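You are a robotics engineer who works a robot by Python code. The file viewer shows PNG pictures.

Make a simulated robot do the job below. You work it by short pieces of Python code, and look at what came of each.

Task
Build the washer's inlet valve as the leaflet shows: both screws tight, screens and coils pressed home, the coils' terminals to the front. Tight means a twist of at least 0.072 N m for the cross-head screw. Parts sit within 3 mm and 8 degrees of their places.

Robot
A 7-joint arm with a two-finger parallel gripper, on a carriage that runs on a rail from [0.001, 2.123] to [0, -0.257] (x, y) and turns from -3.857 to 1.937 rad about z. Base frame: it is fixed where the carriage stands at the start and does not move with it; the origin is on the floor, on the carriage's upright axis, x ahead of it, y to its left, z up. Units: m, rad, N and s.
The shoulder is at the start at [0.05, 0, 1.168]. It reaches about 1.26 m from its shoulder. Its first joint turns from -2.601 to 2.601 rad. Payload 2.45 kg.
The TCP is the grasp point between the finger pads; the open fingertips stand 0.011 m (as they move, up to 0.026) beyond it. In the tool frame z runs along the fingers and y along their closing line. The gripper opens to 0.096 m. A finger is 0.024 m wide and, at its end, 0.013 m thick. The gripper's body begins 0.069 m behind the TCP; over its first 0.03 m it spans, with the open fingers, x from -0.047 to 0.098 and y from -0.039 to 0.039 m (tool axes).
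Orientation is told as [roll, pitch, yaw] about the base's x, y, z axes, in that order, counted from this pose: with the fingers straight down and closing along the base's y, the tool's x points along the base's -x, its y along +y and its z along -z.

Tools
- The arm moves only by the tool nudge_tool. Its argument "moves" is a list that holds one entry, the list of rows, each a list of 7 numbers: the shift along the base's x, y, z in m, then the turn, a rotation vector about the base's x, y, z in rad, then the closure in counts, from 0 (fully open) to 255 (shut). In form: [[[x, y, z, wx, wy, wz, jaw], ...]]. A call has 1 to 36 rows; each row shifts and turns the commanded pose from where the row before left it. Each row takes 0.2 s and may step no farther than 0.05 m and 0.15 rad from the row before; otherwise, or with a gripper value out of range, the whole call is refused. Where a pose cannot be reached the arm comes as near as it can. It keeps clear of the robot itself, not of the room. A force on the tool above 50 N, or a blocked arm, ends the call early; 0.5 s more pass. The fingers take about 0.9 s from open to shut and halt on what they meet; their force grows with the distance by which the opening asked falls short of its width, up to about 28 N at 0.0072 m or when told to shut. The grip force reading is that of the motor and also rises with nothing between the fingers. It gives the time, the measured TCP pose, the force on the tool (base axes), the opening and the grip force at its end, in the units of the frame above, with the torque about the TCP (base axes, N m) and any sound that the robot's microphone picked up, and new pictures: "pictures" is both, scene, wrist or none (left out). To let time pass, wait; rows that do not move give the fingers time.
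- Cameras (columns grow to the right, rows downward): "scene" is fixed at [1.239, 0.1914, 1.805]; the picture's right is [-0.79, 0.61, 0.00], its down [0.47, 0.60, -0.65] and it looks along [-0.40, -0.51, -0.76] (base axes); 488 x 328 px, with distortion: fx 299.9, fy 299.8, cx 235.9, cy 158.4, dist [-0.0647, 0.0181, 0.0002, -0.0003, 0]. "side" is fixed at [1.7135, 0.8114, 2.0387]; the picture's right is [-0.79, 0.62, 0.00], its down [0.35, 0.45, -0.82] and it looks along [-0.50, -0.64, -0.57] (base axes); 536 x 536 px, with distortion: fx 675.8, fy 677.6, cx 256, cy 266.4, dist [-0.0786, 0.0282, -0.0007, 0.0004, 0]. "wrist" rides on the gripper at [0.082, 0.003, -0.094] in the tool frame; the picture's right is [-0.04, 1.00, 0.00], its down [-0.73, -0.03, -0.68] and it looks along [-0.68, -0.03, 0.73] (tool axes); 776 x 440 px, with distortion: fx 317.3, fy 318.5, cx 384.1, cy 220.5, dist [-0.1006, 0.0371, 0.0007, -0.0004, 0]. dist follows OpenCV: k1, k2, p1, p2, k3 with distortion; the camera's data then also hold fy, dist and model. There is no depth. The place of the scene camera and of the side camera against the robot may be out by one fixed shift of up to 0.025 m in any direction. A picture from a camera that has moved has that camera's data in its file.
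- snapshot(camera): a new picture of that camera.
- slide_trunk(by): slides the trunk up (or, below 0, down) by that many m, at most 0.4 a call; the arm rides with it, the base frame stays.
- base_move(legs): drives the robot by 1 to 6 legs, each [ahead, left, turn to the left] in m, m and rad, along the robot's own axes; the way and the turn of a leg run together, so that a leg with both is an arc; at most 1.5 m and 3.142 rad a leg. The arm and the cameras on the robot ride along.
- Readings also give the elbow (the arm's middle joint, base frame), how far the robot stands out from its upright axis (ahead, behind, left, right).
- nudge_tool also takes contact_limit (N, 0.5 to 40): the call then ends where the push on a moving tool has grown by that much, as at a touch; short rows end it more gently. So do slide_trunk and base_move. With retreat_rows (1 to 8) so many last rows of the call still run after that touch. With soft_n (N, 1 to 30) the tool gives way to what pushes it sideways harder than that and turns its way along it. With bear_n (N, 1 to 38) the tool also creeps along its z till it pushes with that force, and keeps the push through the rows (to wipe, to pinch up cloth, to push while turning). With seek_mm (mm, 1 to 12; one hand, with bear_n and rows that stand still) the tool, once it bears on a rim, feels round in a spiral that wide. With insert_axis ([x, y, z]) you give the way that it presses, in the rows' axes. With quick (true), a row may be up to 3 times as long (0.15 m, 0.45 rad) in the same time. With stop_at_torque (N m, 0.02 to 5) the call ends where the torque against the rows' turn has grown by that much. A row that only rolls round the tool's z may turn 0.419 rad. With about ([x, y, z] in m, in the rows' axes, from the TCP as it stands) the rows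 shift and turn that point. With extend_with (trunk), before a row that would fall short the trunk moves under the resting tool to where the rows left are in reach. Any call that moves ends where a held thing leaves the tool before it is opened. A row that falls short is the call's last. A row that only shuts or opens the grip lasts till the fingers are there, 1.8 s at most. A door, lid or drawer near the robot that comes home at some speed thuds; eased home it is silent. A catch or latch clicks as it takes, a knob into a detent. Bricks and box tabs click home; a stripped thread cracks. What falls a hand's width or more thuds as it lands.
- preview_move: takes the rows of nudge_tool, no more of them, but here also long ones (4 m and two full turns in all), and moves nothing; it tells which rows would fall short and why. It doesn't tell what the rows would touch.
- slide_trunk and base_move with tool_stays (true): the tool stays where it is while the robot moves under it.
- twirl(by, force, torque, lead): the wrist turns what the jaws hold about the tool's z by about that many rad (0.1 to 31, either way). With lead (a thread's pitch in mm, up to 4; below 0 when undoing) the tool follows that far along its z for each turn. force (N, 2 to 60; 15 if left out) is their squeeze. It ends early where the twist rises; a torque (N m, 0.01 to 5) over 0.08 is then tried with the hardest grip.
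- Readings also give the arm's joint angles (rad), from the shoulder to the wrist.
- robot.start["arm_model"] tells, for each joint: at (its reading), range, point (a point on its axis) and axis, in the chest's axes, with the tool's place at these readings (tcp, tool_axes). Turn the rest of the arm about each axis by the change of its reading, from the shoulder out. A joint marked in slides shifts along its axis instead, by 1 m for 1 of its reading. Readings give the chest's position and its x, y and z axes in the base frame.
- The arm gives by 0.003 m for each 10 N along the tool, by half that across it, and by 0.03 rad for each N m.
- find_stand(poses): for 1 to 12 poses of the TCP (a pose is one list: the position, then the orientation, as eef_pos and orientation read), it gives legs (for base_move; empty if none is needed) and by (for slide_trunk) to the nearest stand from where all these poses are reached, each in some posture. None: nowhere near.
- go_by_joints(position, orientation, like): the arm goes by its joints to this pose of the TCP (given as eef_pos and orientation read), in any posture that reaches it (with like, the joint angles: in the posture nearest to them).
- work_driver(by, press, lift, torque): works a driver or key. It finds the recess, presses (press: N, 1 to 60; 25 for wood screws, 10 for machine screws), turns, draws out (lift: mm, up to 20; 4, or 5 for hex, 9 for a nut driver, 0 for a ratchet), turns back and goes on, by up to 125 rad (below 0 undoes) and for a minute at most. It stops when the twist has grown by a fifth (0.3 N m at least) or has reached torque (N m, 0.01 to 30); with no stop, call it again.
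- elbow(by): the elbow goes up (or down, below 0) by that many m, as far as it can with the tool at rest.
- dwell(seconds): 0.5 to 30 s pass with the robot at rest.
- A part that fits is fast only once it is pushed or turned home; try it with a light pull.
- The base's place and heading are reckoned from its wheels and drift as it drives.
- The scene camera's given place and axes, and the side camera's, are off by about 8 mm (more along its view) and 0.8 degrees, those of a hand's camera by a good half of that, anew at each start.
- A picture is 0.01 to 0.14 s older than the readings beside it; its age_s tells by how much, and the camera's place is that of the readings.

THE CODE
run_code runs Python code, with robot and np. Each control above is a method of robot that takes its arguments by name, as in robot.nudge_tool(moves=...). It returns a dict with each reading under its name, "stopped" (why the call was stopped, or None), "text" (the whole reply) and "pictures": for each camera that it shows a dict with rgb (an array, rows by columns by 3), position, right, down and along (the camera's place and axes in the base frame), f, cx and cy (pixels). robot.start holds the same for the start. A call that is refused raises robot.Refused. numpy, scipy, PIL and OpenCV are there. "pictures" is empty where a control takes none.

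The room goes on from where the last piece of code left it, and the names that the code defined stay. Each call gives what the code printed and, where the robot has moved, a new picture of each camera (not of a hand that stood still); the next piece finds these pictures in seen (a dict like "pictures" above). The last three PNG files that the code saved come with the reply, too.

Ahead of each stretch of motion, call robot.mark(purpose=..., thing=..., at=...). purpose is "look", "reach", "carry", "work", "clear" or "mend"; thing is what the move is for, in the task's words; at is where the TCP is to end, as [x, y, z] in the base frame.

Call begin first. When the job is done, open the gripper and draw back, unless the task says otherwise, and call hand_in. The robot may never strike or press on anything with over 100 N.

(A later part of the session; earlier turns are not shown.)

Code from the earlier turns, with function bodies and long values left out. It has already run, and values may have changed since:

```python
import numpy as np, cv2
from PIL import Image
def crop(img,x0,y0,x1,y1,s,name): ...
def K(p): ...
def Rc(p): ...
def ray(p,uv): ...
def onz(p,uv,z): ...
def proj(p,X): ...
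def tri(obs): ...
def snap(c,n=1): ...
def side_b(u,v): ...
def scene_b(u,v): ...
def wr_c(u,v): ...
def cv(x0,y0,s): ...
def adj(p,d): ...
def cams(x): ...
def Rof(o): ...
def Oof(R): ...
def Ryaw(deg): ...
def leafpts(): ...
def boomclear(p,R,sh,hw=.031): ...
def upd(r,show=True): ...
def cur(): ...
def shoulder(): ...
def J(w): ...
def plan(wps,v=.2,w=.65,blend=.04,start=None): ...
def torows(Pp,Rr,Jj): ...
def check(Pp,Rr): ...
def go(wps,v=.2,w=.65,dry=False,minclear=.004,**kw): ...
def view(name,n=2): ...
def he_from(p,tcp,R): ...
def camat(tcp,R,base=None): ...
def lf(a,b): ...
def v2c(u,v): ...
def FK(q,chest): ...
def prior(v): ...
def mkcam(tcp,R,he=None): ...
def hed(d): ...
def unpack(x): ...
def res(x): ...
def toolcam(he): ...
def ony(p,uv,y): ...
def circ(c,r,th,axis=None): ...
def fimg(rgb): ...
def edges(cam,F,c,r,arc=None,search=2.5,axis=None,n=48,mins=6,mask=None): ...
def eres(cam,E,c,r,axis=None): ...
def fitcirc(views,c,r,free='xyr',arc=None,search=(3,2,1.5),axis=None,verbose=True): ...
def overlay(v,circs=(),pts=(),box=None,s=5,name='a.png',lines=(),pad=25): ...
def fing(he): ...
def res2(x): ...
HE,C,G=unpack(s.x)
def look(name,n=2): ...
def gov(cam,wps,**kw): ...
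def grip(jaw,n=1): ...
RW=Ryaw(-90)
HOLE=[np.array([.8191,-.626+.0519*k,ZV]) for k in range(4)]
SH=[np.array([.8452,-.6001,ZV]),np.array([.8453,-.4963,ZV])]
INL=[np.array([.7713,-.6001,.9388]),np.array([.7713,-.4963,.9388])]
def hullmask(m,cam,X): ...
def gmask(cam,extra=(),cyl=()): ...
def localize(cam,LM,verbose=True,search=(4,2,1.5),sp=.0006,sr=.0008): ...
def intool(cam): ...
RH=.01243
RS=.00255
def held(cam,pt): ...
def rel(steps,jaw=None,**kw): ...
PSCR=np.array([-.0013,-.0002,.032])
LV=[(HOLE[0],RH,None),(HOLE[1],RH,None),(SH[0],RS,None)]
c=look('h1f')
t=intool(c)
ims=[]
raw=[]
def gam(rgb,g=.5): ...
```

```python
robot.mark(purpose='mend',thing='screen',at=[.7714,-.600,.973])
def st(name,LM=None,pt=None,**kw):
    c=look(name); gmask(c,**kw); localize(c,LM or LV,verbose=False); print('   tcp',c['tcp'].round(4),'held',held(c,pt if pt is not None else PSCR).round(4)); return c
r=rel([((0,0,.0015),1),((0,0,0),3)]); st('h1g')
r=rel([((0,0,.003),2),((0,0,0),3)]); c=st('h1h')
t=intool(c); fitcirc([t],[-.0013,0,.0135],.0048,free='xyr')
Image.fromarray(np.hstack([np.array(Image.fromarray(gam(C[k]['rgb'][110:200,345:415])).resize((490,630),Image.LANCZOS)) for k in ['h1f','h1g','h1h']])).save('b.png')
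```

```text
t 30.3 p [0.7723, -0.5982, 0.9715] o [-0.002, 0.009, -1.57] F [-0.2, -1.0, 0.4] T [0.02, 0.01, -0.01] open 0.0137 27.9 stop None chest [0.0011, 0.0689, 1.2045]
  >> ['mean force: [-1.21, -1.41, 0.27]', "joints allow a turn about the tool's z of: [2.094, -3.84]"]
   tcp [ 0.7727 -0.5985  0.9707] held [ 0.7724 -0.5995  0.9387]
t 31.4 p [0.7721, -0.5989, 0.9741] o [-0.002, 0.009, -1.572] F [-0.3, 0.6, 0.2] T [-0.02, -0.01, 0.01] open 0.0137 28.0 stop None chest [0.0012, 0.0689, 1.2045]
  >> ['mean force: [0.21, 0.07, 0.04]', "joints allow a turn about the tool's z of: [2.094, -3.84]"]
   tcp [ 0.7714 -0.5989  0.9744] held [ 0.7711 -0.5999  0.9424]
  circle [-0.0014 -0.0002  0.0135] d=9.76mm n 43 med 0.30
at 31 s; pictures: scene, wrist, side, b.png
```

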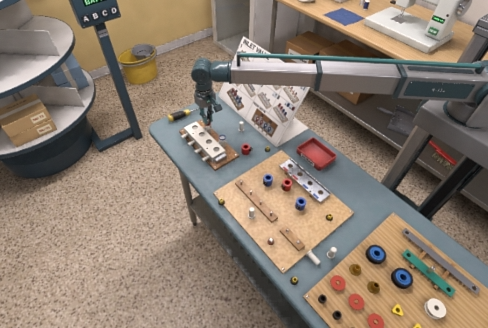

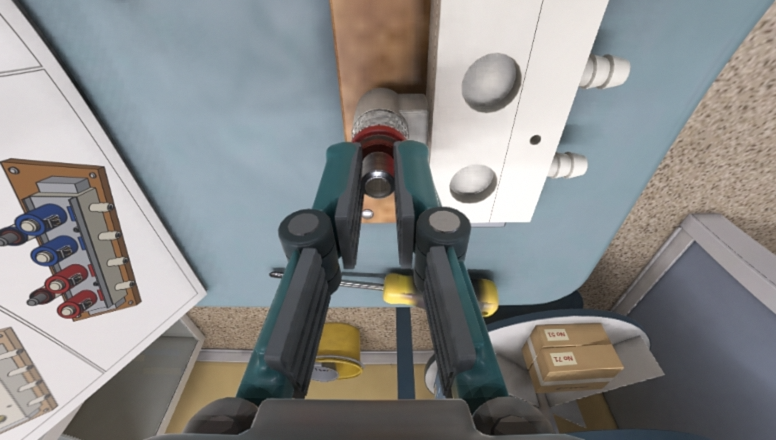

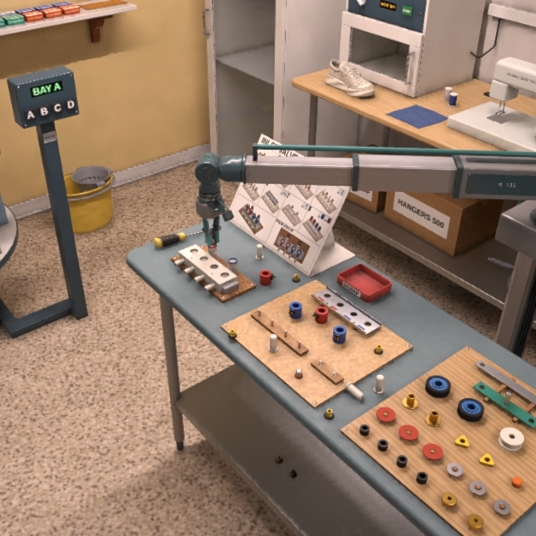

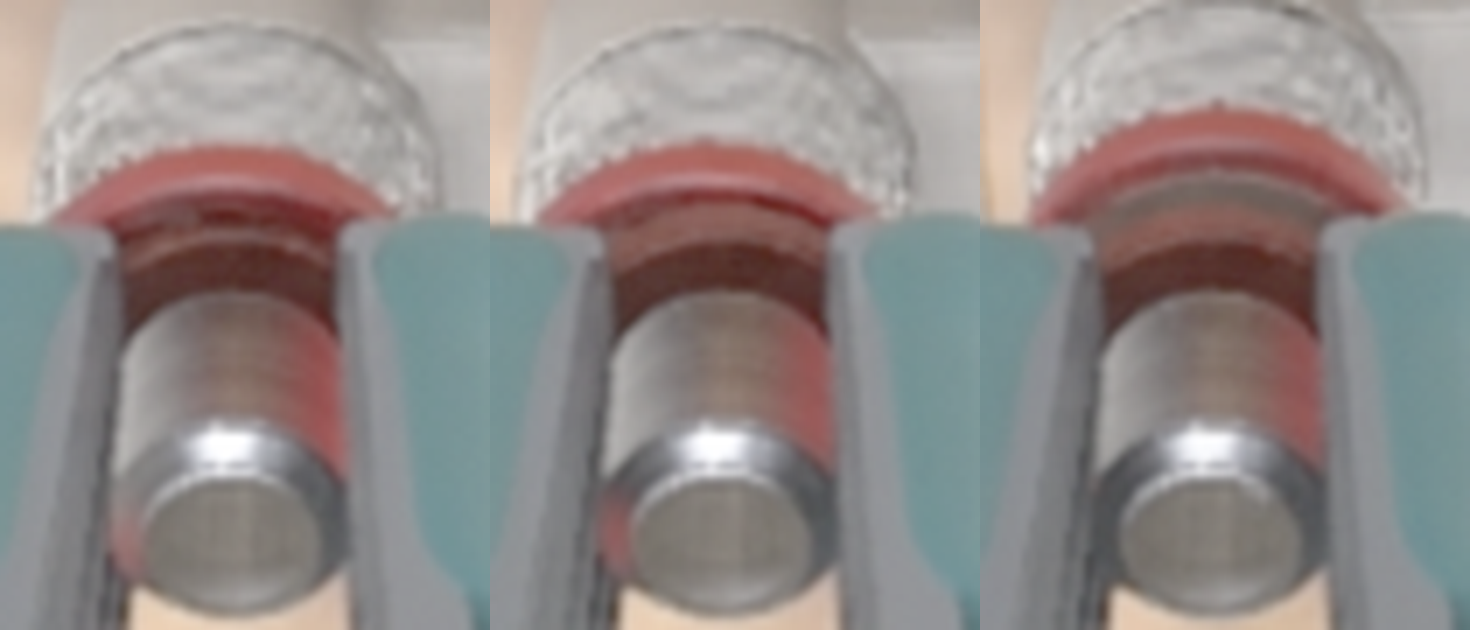

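```python
robot.mark(purpose='work',thing='screen',at=[.7714,-.600,.966])
r=rel([((0,-.0005,-.005),4),((0,0,0),2)]); st('h1i')
r=rel([((0,0,-.0015),2),((0,0,0),2)]); st('h1j')
r=rel([((0,0,-.002),2),((0,0,0),2)]); st('h1k')
```

```text
t 32.7 p [0.7716, -0.5983, 0.9695] o [-0.002, 0.009, -1.572] F [0.0, -0.2, 0.7] T [0.0, 0.0, 0.02] open 0.0137 28.4 stop None chest [0.0011, 0.069, 1.2045]
  >> ['mean force: [0.23, -0.33, 0.81]', "joints allow a turn about the tool's z of: [2.094, -3.84]"]
   tcp [ 0.7714 -0.599   0.9698] held [ 0.7712 -0.6001  0.9378]
t 33.6 p [0.7724, -0.5995, 0.9678] o [-0.002, 0.009, -1.572] F [-0.7, -0.4, -0.1] T [-0.02, -0.02, 0.03] open 0.0137 27.7 stop None chest [0.0012, 0.0689, 1.2045]
  >> ['mean force: [0.59, -0.92, 0.0]', "joints allow a turn about the tool's z of: [2.094, -3.84]"]
   tcp [ 0.7718 -0.5996  0.9683] held [ 0.7716 -0.6007  0.9363]
t 34.5 p [0.7716, -0.5995, 0.9663] o [-0.002, 0.009, -1.572] F [-0.3, 0.3, 2.7] T [-0.01, -0.01, 0.01] open 0.0137 28.0 stop None chest [0.001, 0.0691, 1.2045]
  >> ['mean force: [0.14, -0.04, 1.84]', "joints allow a turn about the tool's z of: [2.094, -3.84]"]
   tcp [ 0.7717 -0.5996  0.9671] held [ 0.7714 -0.6006  0.9351]
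at 35 s; pictures: scene, wrist, side
```

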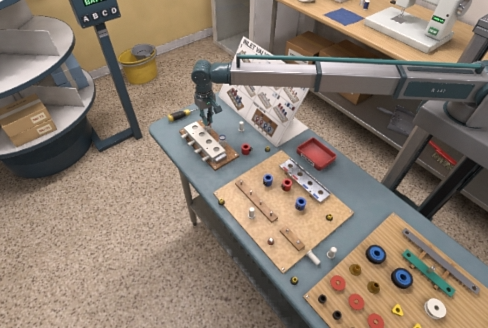

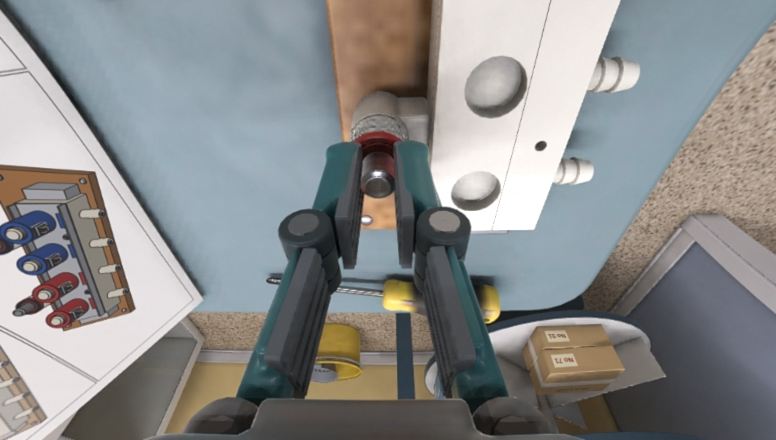

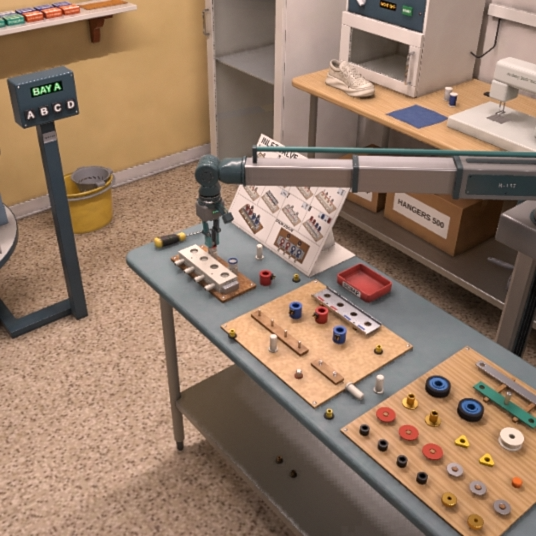

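```python
r=rel([((0,0,-.017),7),((0,0,0),3)]); c=st('h1l'); fitcirc([intool(c)],[-.0013,0,.0135],.0048,free='xyr')
r=rel([((0,0,.015),5),((0,0,.002),2),((0,0,0),3)]); st('h1m')
for i in range(3):
    r=rel([((0,0,.0007),1),((0,0,0),3)]); c=st('h1n')
```

```text
t 36.6 p [0.7714, -0.5993, 0.9661] o [0.003, 0.001, -1.57] F [2.7, -2.6, 34.9] T [-0.05, 0.11, -0.01] open 0.0137 27.4 stop None chest [-0.0021, 0.0709, 1.2032]
  >> ['mean force: [2.1, -1.47, 34.16]', "joints allow a turn about the tool's z of: [2.094, -3.84]"]
   tcp [ 0.7716 -0.5994  0.967 ] held [ 0.7714 -0.6007  0.935 ]
  circle [-0.0015 -0.0001  0.0135] d=9.72mm n 44 med 0.20
t 38.7 p [0.7715, -0.5993, 0.9662] o [-0.003, 0.004, -1.571] F [-1.0, -2.2, 3.7] T [-0.06, -0.01, -0.01] open 0.0137 28.3 stop None chest [-0.0005, 0.0687, 1.2047]
  >> ['mean force: [-0.51, -1.74, 3.31]', "joints allow a turn about the tool's z of: [2.094, -3.84]"]
   tcp [ 0.7717 -0.5995  0.9671] held [ 0.7714 -0.6006  0.9351]
t 39.6 p [0.7715, -0.5994, 0.9663] o [-0.002, 0.007, -1.572] F [0.4, -0.3, 2.1] T [-0.04, -0.03, -0.02] open 0.0137 28.3 stop None chest [-0.0004, 0.0687, 1.2047]
  >> ['mean force: [-0.39, -1.17, 2.48]', "joints allow a turn about the tool's z of: [2.094, -3.84]"]
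   tcp [ 0.7716 -0.5995  0.9671] held [ 0.7714 -0.6006  0.9351]
t 40.5 p [0.7717, -0.5993, 0.9665] o [-0.004, 0.007, -1.572] F [-1.7, -2.3, -0.1] T [-0.05, 0.02, -0.02] open 0.0137 27.4 stop None chest [-0.0003, 0.0685, 1.2047]
  >> ['mean force: [-0.77, -1.92, 0.93]', "joints allow a turn about the tool's z of: [2.094, -3.84]"]
   tcp [ 0.7719 -0.5994  0.9673] held [ 0.7716 -0.6005  0.9353]
t 41.4 p [0.7717, -0.5994, 0.9665] o [-0.002, 0.007, -1.572] F [0.3, -0.6, -0.3] T [-0.02, -0.01, -0.01] open 0.0137 27.6 stop None chest [-0.0003, 0.0686, 1.2047]
  >> ['mean force: [-0.47, -1.35, -0.16]', "joints allow a turn about the tool's z of: [2.094, -3.84]"]
   tcp [ 0.7719 -0.5995  0.9673] held [ 0.7716 -0.6006  0.9353]
at 41 s; pictures: scene, wrist, side
```

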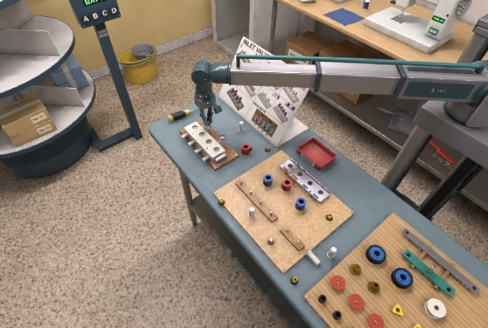

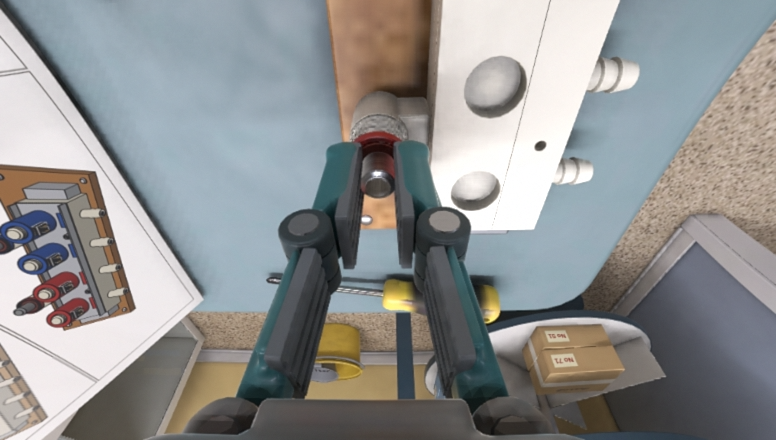

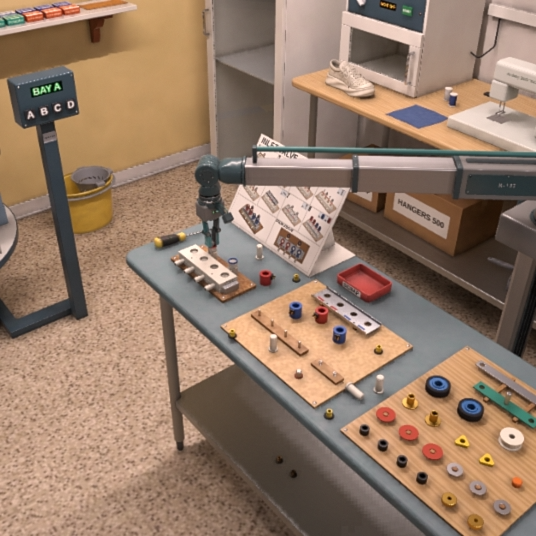

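```python
for i in range(2):
    r=rel([((0,0,.0007),1),((0,0,0),3)]); c=st('h1o')
```

```text
t 42.3 p [0.7713, -0.6, 0.9666] o [-0.002, 0.009, -1.572] F [1.1, -0.1, 0.0] T [-0.03, 0.0, -0.01] open 0.0137 27.1 stop None chest [-0.0002, 0.0686, 1.2047]
  >> ['mean force: [-0.57, -0.93, -0.24]', "joints allow a turn about the tool's z of: [2.094, -3.84]"]
   tcp [ 0.7719 -0.5996  0.9683] held [ 0.7716 -0.6007  0.9363]
t 43.2 p [0.7713, -0.6, 0.9667] o [-0.002, 0.009, -1.572] F [-0.4, 0.0, 0.4] T [0.0, -0.03, -0.02] open 0.0137 27.8 stop None chest [-0.0002, 0.0686, 1.2047]
  >> ['mean force: [0.09, -0.42, 0.0]', "joints allow a turn about the tool's z of: [2.094, -3.84]"]
   tcp [ 0.7718 -0.5997  0.9683] held [ 0.7716 -0.6007  0.9363]
at 43 s; pictures: scene, wrist, side
```

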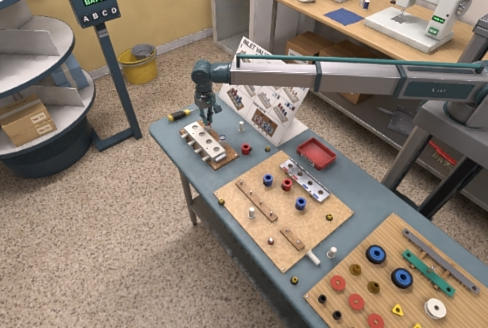

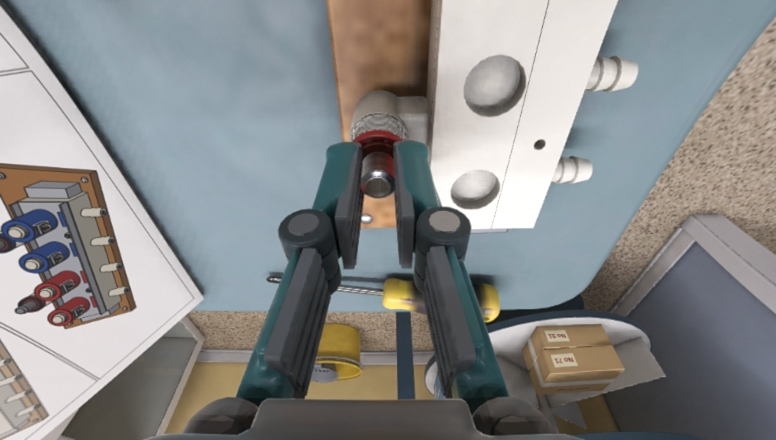

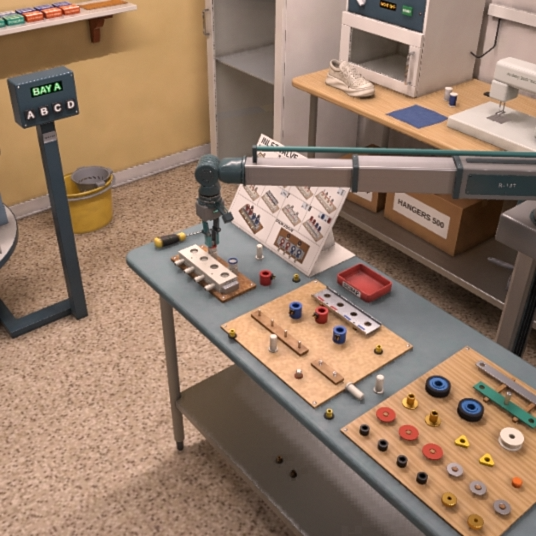

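```python
robot.mark(purpose='mend',thing='screen',at=[.7714,-.600,.966])
r=rel([((0,0,.006),2),((0,0,.018),2),((0,0,-.017),2)]); c=st('h1p')
SEAT=np.array([.7714,-.6006,.9351]); d=SEAT-held(c,PSCR); print(d)
robot.mark(purpose='work',thing='screen',at=[.7714,-.600,.966])
r=rel([((d[0],d[1],d[2]+.005),1),((0,0,-.007),5),((0,0,-.010),4),((0,0,0),4)]); c=st('h1q'); fitcirc([intool(c)],[-.0013,0,.0135],.0048,free='xyr')
```

```text
t 44.9 p [0.7721, -0.5992, 0.9738] o [-0.002, 0.009, -1.572] F [-0.1, 0.0, -0.6] T [0.02, 0.02, -0.02] open 0.0137 28.2 stop None chest [-0.0002, 0.0686, 1.2047]
  >> ["joints allow a turn about the tool's z of: [2.094, -3.84]"]
   tcp [ 0.7718 -0.5991  0.9746] held [ 0.7715 -0.6001  0.9426]
[-0.00014375 -0.00048633 -0.00746478]
t 47.8 p [0.7714, -0.5993, 0.9667] o [0.001, 0.003, -1.571] F [1.2, -0.5, 21.2] T [-0.05, 0.04, -0.01] open 0.0137 28.3 stop None chest [-0.0012, 0.0694, 1.203]
  >> ['mean force: [1.43, -1.57, 20.74]', "joints allow a turn about the tool's z of: [2.094, -3.84]"]
   tcp [ 0.7716 -0.5995  0.967 ] held [ 0.7714 -0.6007  0.935 ]
  circle [-0.0015 -0.0001  0.0135] d=9.75mm n 45 med 0.21
at 48 s; pictures: scene, wrist, side
```

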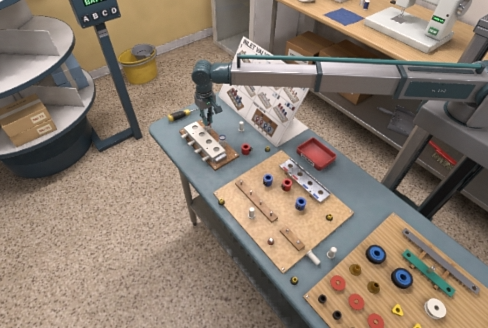

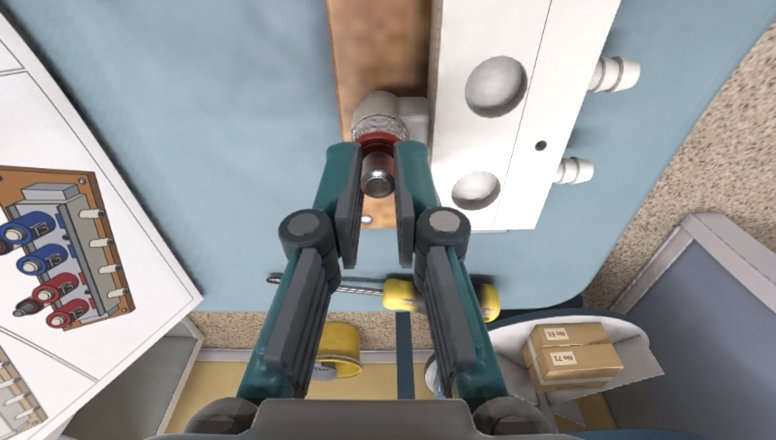

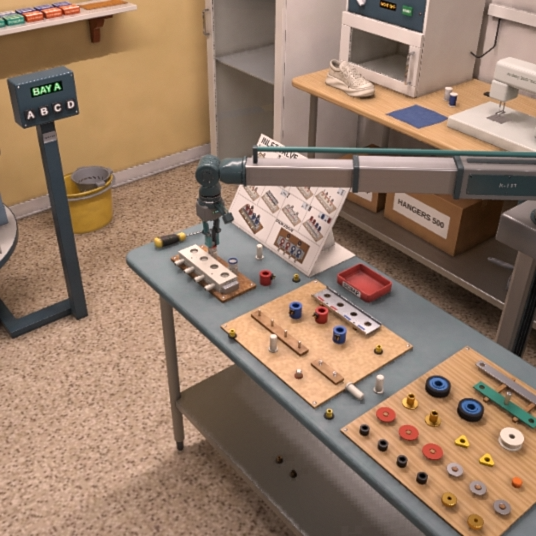

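```python
r=rel([((0,0,-.006),3),((0,0,0),2)])
r=rel([((0,0,.0165),4),((0,0,0),1)])
robot.mark(purpose='clear',thing='screen',at=[.7714,-.600,1.0])
r=grip(175)
c2,_=fitcirc([C['v5']],G['scr2t'],.0046); c3,_=fitcirc([C['g1a']],G['scr2t']+[.0008,-.0004,0],.0046)
p=cur()[0]
go([(p+[0,0,.03],RW,None,.12),((.79,-.53,1.005),RW,None)])
c=look('o1'); overlay(c,[],box=[250,60,560,300],s=4)
```

```text
t 48.9 p [0.7714, -0.5993, 0.9666] o [0.001, 0.001, -1.571] F [2.0, -2.2, 28.9] T [-0.11, 0.12, -0.02] open 0.0137 27.4 stop None chest [-0.0022, 0.0707, 1.2039]
  >> ['mean force: [2.31, -1.7, 29.07]', "joints allow a turn about the tool's z of: [2.094, -3.84]"]
t 50.0 p [0.7714, -0.5994, 0.9668] o [-0.003, 0.006, -1.571] F [-0.6, -0.3, 2.5] T [0.01, -0.03, 0.0] open 0.0137 28.0 stop None chest [-0.0004, 0.0698, 1.2047]
  >> ["joints allow a turn about the tool's z of: [2.094, -3.84]"]
t 50.8 p [0.7716, -0.5997, 0.9671] o [-0.003, 0.007, -1.571] F [0.2, 0.3, -0.5] T [0.01, 0.01, 0.0] open 0.0304 0.0 stop None chest [-0.0002, 0.0697, 1.205]
  >> ['mean force: [-0.14, -0.27, 1.05]', "joints allow a turn about the tool's z of: [2.094, -3.84]"]
  circle [ 0.897  -0.0626  0.9049] d=9.00mm n 45 med 0.19
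  circle [ 0.8981 -0.0628  0.9049] d=9.05mm n 40 med 0.26
t 52.3 p [0.7917, -0.5301, 1.0025] o [0.0, -0.004, -1.57] F [0.0, 0.2, -0.9] T [-0.03, -0.01, 0.01] open 0.0304 0.1 stop None chest [-0.0003, 0.0698, 1.2051]
  >> ["joints allow a turn about the tool's z of: [2.094, -3.84]"]
a.png box [250, 60, 560, 300] s 4
at 52 s; pictures: scene, wrist, side, a.png
```

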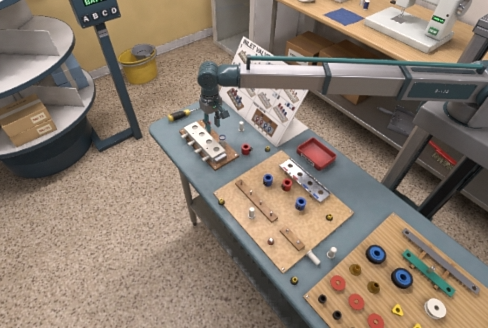

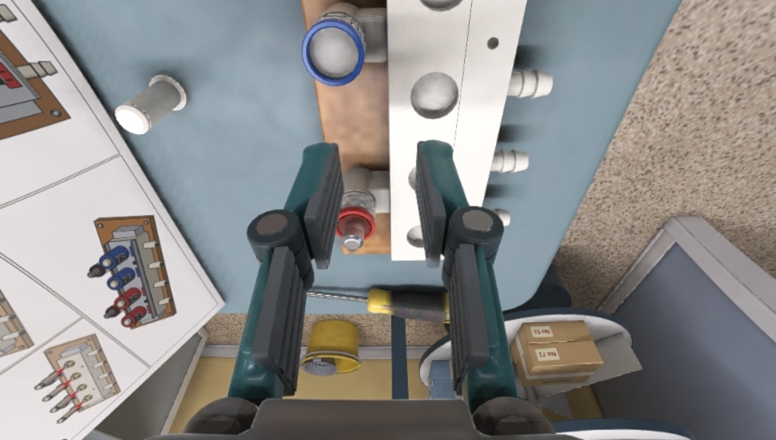

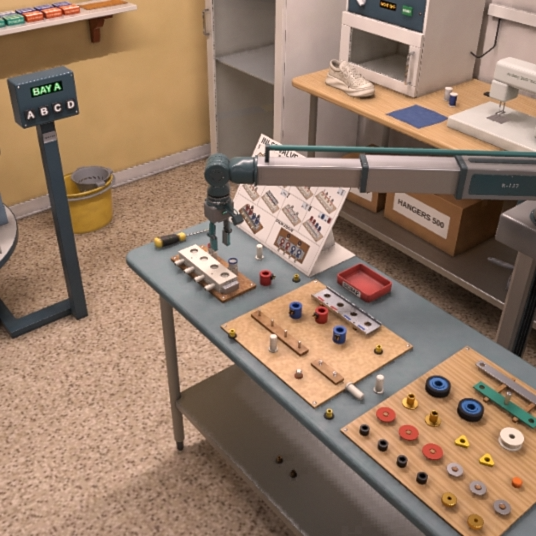

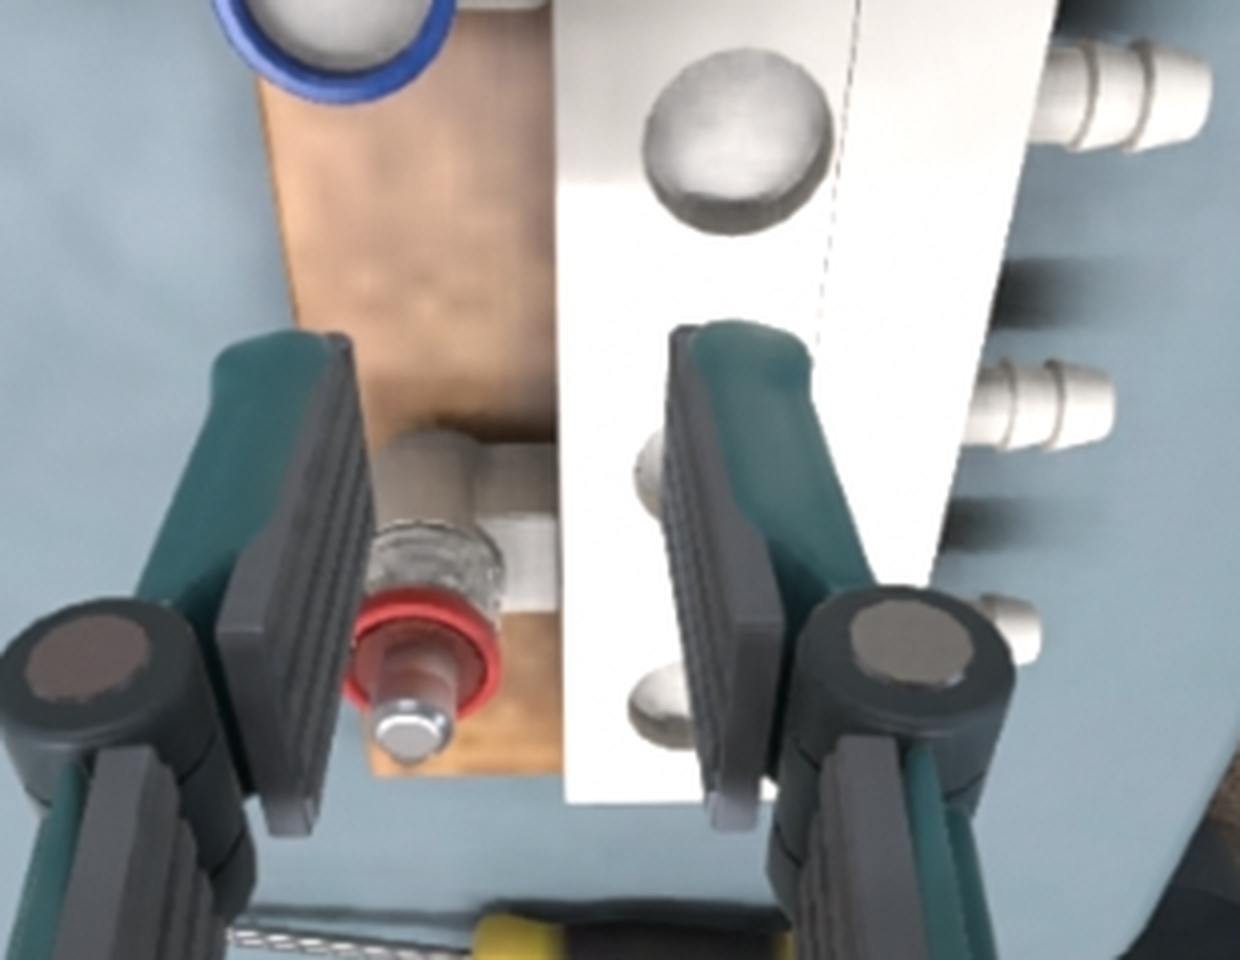

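```python
c=C['o1']; gmask(c); LVA=[(h,RH,None) for h in HOLE]+[(h,RS,None) for h in SH]
localize(c,LVA); 
for k in (2,3): fitcirc([c],HOLE[k],RH,free='xy')
fitcirc([c],SH[1],RS,free='xy',search=(2,1.5))
ci=fitcirc([c],INL[1]-[0,0,.0015],.014,free='xyr',search=(2,1.5))
overlay(c,[ci,(INL[1],.0108),(INL[1]-[0,0,.0037],.0108)],s=10,pad=12,name='b.png')
robot.mark(purpose='reach',thing='screen',at=[.8975,-.0627,.919])
go([((.88,-.20,1.0),RW,170),((.8975,-.0627,.975),RW,None),((.8975,-.0627,.945),RW,None,.1)])
c=look('g2'); ct,_=fitcirc([c],[.8975,-.0627,.905],.0045); overlay(c,[(ct,.0045),(ct-[0,0,.0165],.0105)],s=6,pad=50)
```

```text
loc d [-0.7  -0.08  1.37  0.01  0.14  0.73] n [17, 11, 48, 11, 0, 16] med px [0.06, 0.07, 0.14, 0.27, None, 0.26] tcp [ 0.7907 -0.5297  1.0043]
  circle [ 0.8191 -0.5221  0.924 ] d=24.86mm n 48 med 0.16
  circle [ 0.8193 -0.4704  0.924 ] d=24.86mm n 11 med 0.08
  circle [ 0.8452 -0.4964  0.924 ] d=5.10mm n 48 med 0.24
  circle [ 0.7713 -0.4964  0.9373] d=27.92mm n 43 med 0.43
b.png box [290, 6, 376, 96] s 10
t 56.0 p [0.8958, -0.061, 0.9471] o [-0.004, 0.0, -1.572] F [0.5, -0.2, -0.2] T [-0.01, -0.02, 0.01] open 0.0311 0.1 stop None chest [-0.0003, 0.0697, 1.2051]
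  >> ["joints allow a turn about the tool's z of: [1.571, -4.363]"]
  circle [ 0.8966 -0.0616  0.905 ] d=9.14mm n 48 med 0.34
a.png box [309, 58, 453, 204] s 6
at 56 s; pictures: scene, wrist, side, b.png, a.png
```

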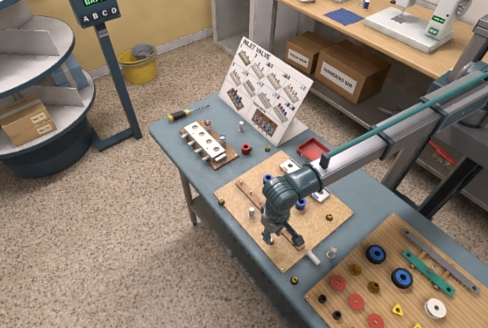

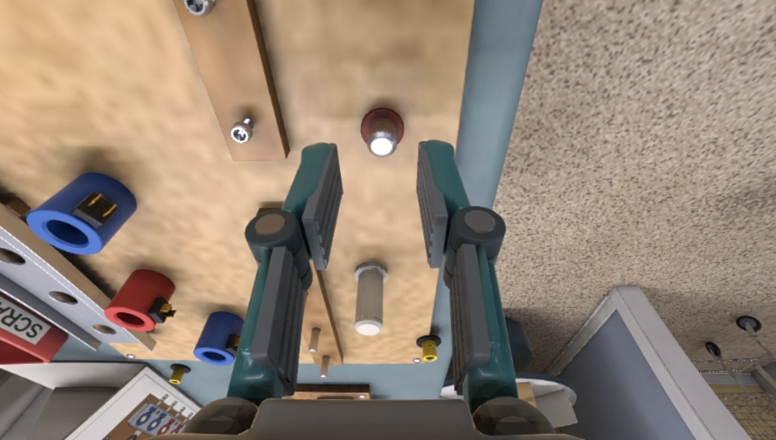

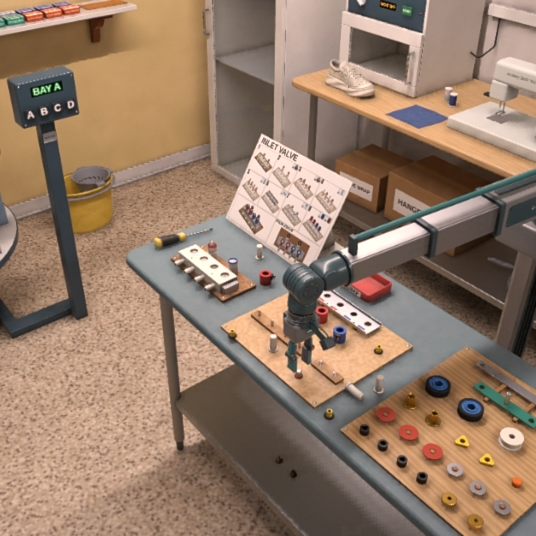

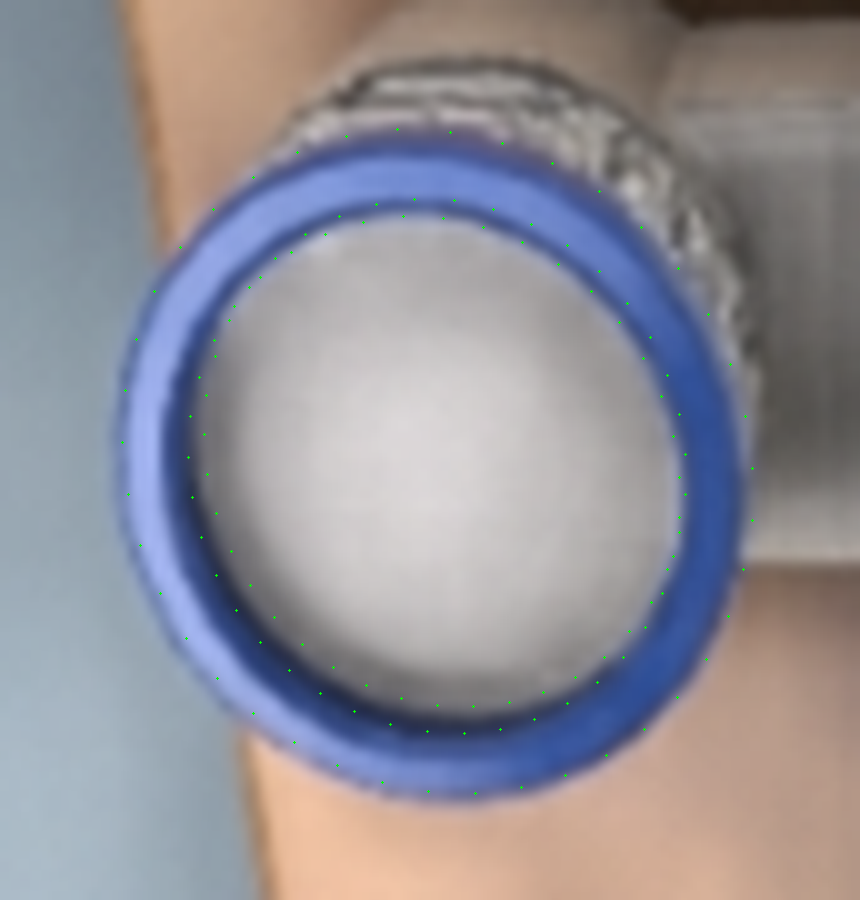

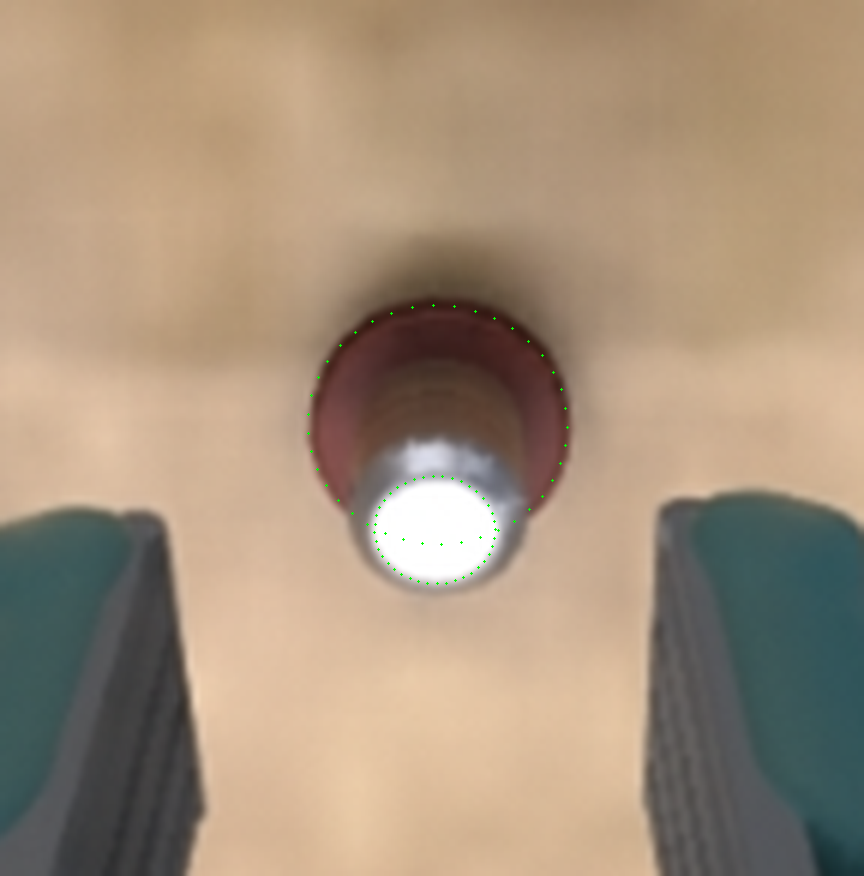

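```python
gov(C['g2'],[((ct[0],ct[1],.919),None,None,.06)])
c=look('g2a'); ct2,_=fitcirc([c],ct,.0045); pt=c['R'].T@(ct2-c['tcp']); print('in tool',pt.round(4))
r=grip(255); t1=intool(look('g2b')); ctool,_=fitcirc([t1],[pt[0],0,pt[2]],.0046,free='xyr')
robot.mark(purpose='carry',thing='screen',at=[.7714,-.4966,.967])
p=cur()[0]
go([(p+[0,0,.06],RW,None,.15),((.79,-.40,1.0),RW,None),((.7714,-.4960,.995),RW,None),((.7714,-.4960,.977),RW,None,.06)])
LV=LVA; c=st('h2'); localize(c,LVA)
t=intool(c); ctool2,rt=fitcirc([t],ctool,.0048,free='xyr'); overlay(t,[(ctool2,rt),(ctool2+[0,0,.0185],.0105),(ctool2+[0,0,.0155],.007)],s=8,name='a.png')
```

```text
t 57.1 p [0.897, -0.0624, 0.9196] o [-0.004, 0.002, -1.572] F [-0.3, -0.1, -0.1] T [-0.04, 0.01, -0.02] open 0.0311 0.1 stop None chest [-0.0003, 0.0698, 1.2051]
  >> ["joints allow a turn about the tool's z of: [1.571, -4.363]"]
  circle [ 0.8966 -0.0623  0.905 ] d=9.41mm n 44 med 0.25
in tool [-0.0001 -0.0004  0.0142]
t 58.1 p [0.8971, -0.0624, 0.9194] o [-0.004, 0.002, -1.572] F [0.1, 0.4, -0.3] T [0.01, -0.01, -0.01] open 0.0135 27.8 stop None chest [-0.0003, 0.0697, 1.2051]
  >> ['mean force: [0.23, 0.04, -0.03]', "joints allow a turn about the tool's z of: [1.571, -4.363]"]
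  circle [-0.0008 -0.0003  0.0142] d=8.99mm n 48 med 0.25
t 61.9 p [0.7714, -0.4951, 0.9747] o [0.004, -0.003, -1.569] F [0.7, 0.7, -0.1] T [-0.01, -0.03, -0.03] open 0.0135 28.9 stop None chest [-0.0003, 0.0697, 1.2051]
  >> ["joints allow a turn about the tool's z of: [2.094, -3.84]"]
   tcp [ 0.7712 -0.4959  0.9755] held [ 0.7712 -0.4973  0.9435]
  loc d [-0.11 -0.52  0.44 -0.41 -0.14  0.9 ] n [0, 0, 12, 48, 0, 16] med px [None, None, 0.16, 0.13, None, 0.22] tcp [ 0.7712 -0.4959  0.9755]
  circle [-0.0004 -0.0005  0.0142] d=9.30mm n 41 med 0.22
a.png box [327, 111, 427, 219] s 8
at 62 s; pictures: scene, wrist, side, a.png
```

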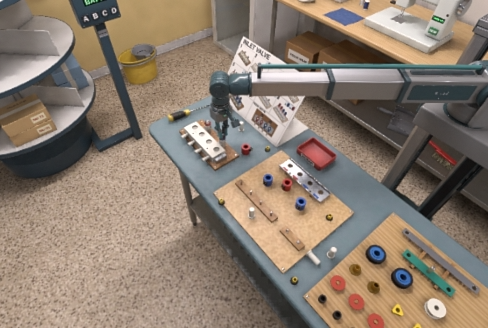

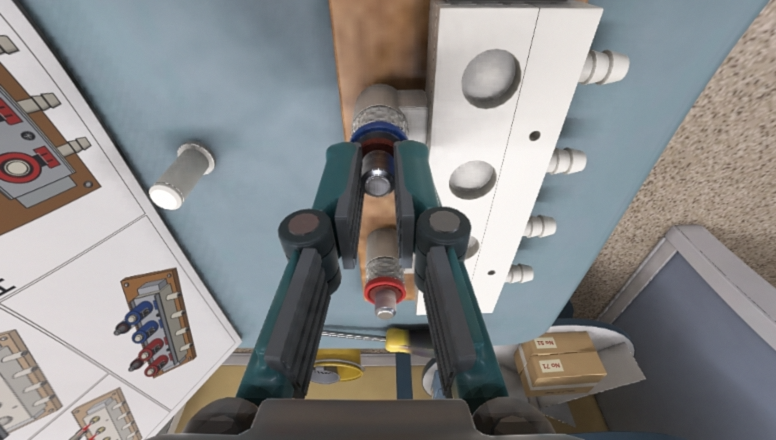

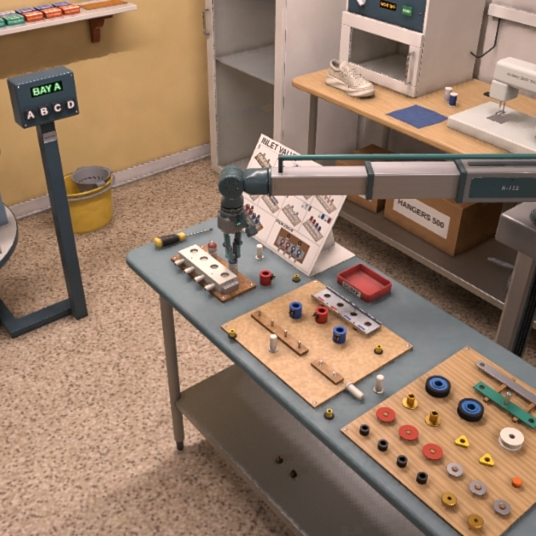

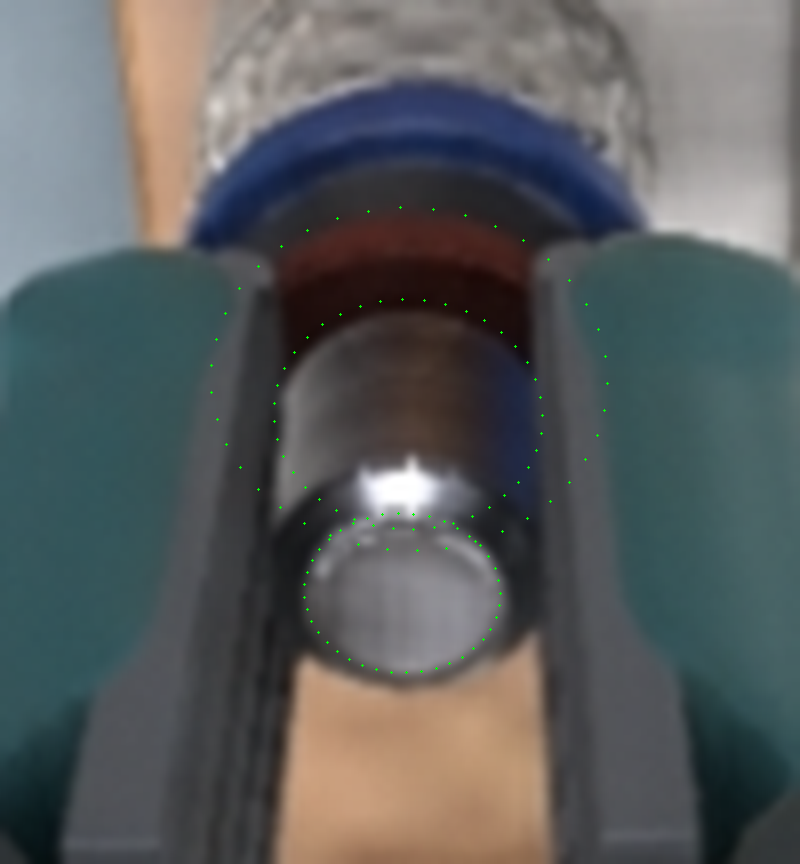

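```python
PSCR=np.array([-.0011,-.0002,.0327]); c=C['h2']; d=np.array([.7714,-.4968,.9351])-held(c,PSCR); print(d)
robot.mark(purpose='work',thing='screen',at=[.7714,-.4966,.967])
r=rel([((d[0],d[1],d[2]+.005),1),((0,0,-.007),5),((0,0,-.011),4),((0,0,0),3)]); c=st('h2a')
r=rel([((0,0,.010),3),((0,0,.002),2),((0,0,0),3)]); c=st('h2b')
```

```text
[ 0.00022394  0.0002531  -0.00773904]
t 64.6 p [0.7713, -0.4966, 0.9671] o [0.007, -0.005, -1.57] F [2.3, -3.6, 23.4] T [0.08, 0.14, -0.01] open 0.0135 28.2 stop None chest [-0.0011, 0.0711, 1.2045]
  >> ['mean force: [3.14, -2.59, 23.71]', "joints allow a turn about the tool's z of: [2.094, -3.84]"]
   tcp [ 0.771 -0.496  0.967] held [ 0.771  -0.4973  0.9343]
t 66.3 p [0.7713, -0.4967, 0.9671] o [0.005, -0.004, -1.569] F [0.4, -0.9, 1.5] T [-0.03, -0.04, 0.01] open 0.0135 27.8 stop None chest [-0.0001, 0.0685, 1.2034]
  >> ['mean force: [0.33, -0.31, 1.97]', "joints allow a turn about the tool's z of: [2.094, -3.84]"]
   tcp [ 0.771  -0.4961  0.9671] held [ 0.771  -0.4973  0.9344]
at 66 s; pictures: scene, wrist, side
```

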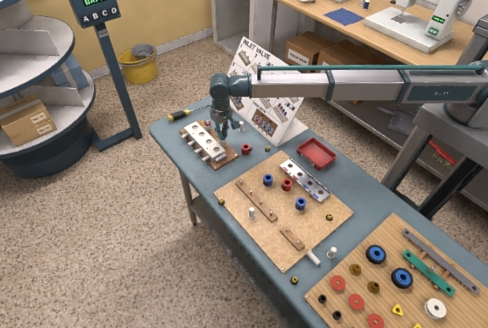

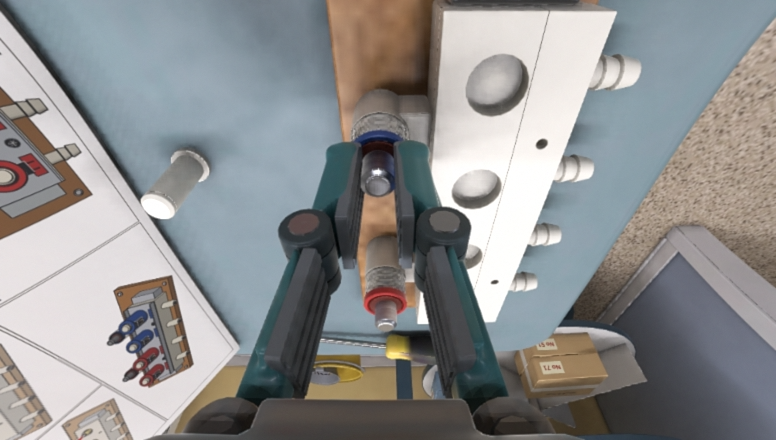

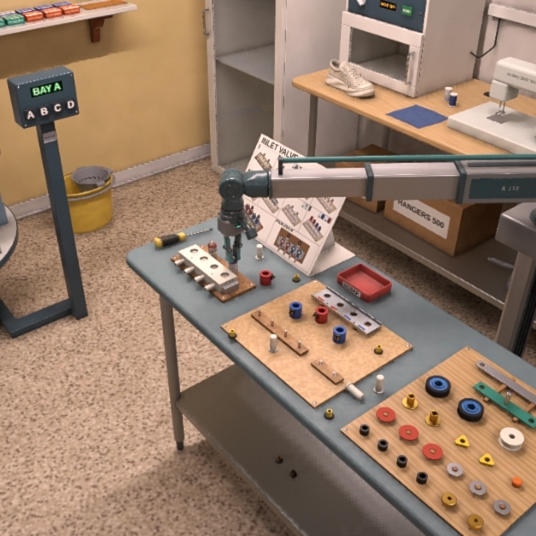

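```python
def mf(r):
    for l in r['text'].split('\n'):
        if l.startswith('mean force'): return np.array(eval(l.split(':')[1]))
PSCR=np.array([-.0013,-.0002,.032])
for dz in [.001,.0006,.0006,.0006,.0006]:
    r=rel([((0,0,dz),1),((0,0,0),4)]); c=st('h2c')
    if mf(r)[2]<-1.6 or c['tcp'][2]>.9681: break
```

```text
t 67.4 p [0.7713, -0.4968, 0.9675] o [0.005, -0.004, -1.569] F [0.8, 0.3, -0.5] T [-0.02, 0.0, 0.0] open 0.0135 27.6 stop None chest [-0.0, 0.0684, 1.2034]
  >> ['mean force: [0.26, 0.18, 0.55]', "joints allow a turn about the tool's z of: [2.094, -3.84]"]
   tcp [ 0.7711 -0.4962  0.9674] held [ 0.771  -0.4976  0.9355]
t 68.5 p [0.7714, -0.4968, 0.9675] o [0.005, -0.004, -1.569] F [0.8, 0.1, 0.7] T [-0.01, -0.02, 0.01] open 0.0135 28.2 stop None chest [-0.0, 0.0684, 1.2034]
  >> ['mean force: [0.43, -0.14, 0.36]', "joints allow a turn about the tool's z of: [2.094, -3.84]"]
   tcp [ 0.7711 -0.4962  0.9674] held [ 0.771  -0.4976  0.9355]
t 69.6 p [0.771, -0.4959, 0.9681] o [0.005, -0.004, -1.569] F [0.6, -0.1, 0.0] T [-0.01, 0.03, 0.01] open 0.0135 28.1 stop None chest [-0.0, 0.0684, 1.2034]
  >> ['mean force: [0.04, -0.1, -0.18]', "joints allow a turn about the tool's z of: [2.094, -3.84]"]
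   tcp [ 0.7711 -0.4963  0.9685] held [ 0.771  -0.4977  0.9365]
at 70 s; pictures: scene, wrist, side
```

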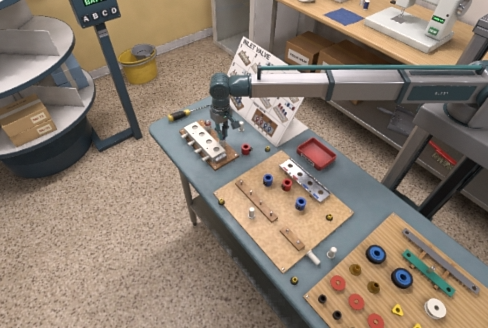

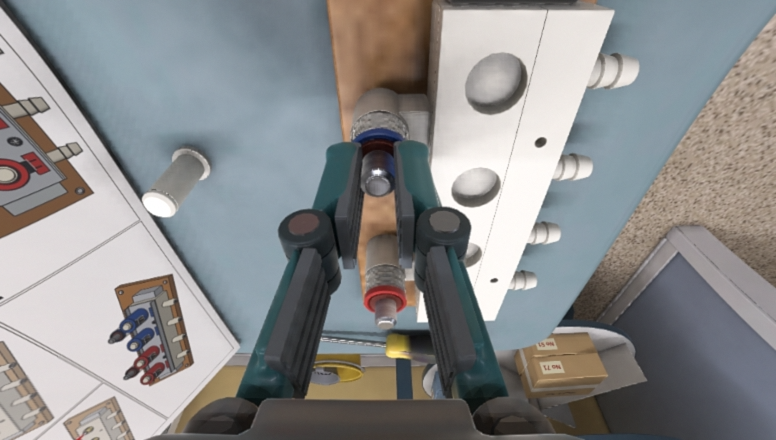

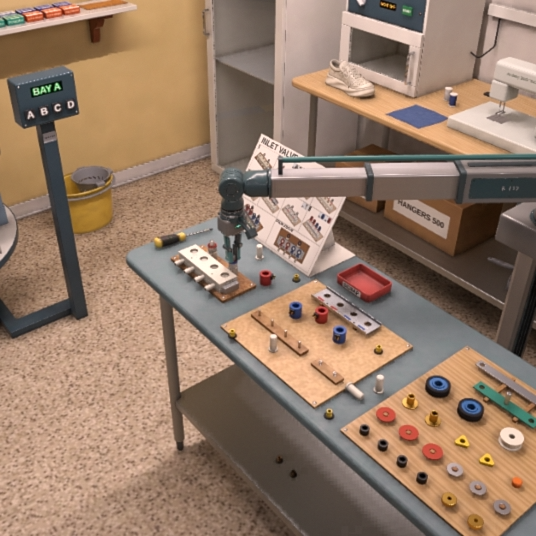

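```python
robot.mark(purpose='mend',thing='screen',at=[.7714,-.4966,.9685])
r=grip(200); c=st('h2d')
for k in ['h2a','h2c','h2d']:
    c=C[k]; c['mask']=None; cc,_=fitcirc([c],[.771,-.4975,.9535 if k=='h2a' else .955],.0048,free='xzr')
Image.fromarray(np.hstack([np.array(Image.fromarray(gam(C[k]['rgb'][110:200,345:415])).resize((490,630),Image.LANCZOS)) for k in ['h2a','h2c','h2d']])).save('b.png')
```

```text
t 70.2 p [0.7709, -0.4959, 0.9681] o [0.005, -0.004, -1.569] F [0.9, -0.8, 0.1] T [0.04, -0.03, -0.03] open 0.0205 0.1 stop None chest [-0.0, 0.0684, 1.2034]
  >> ['mean force: [0.24, -0.15, -0.13]', "joints allow a turn about the tool's z of: [2.094, -3.84]"]
   tcp [ 0.7711 -0.4963  0.9683] held [ 0.7711 -0.4977  0.9363]
  circle [ 0.7707 -0.4975  0.9526] d=10.01mm n 42 med 0.32
  circle [ 0.7708 -0.4975  0.9543] d=9.99mm n 42 med 0.22
  circle [ 0.771  -0.4975  0.9534] d=9.84mm n 30 med 0.15
at 70 s; pictures: scene, wrist, side, b.png
```

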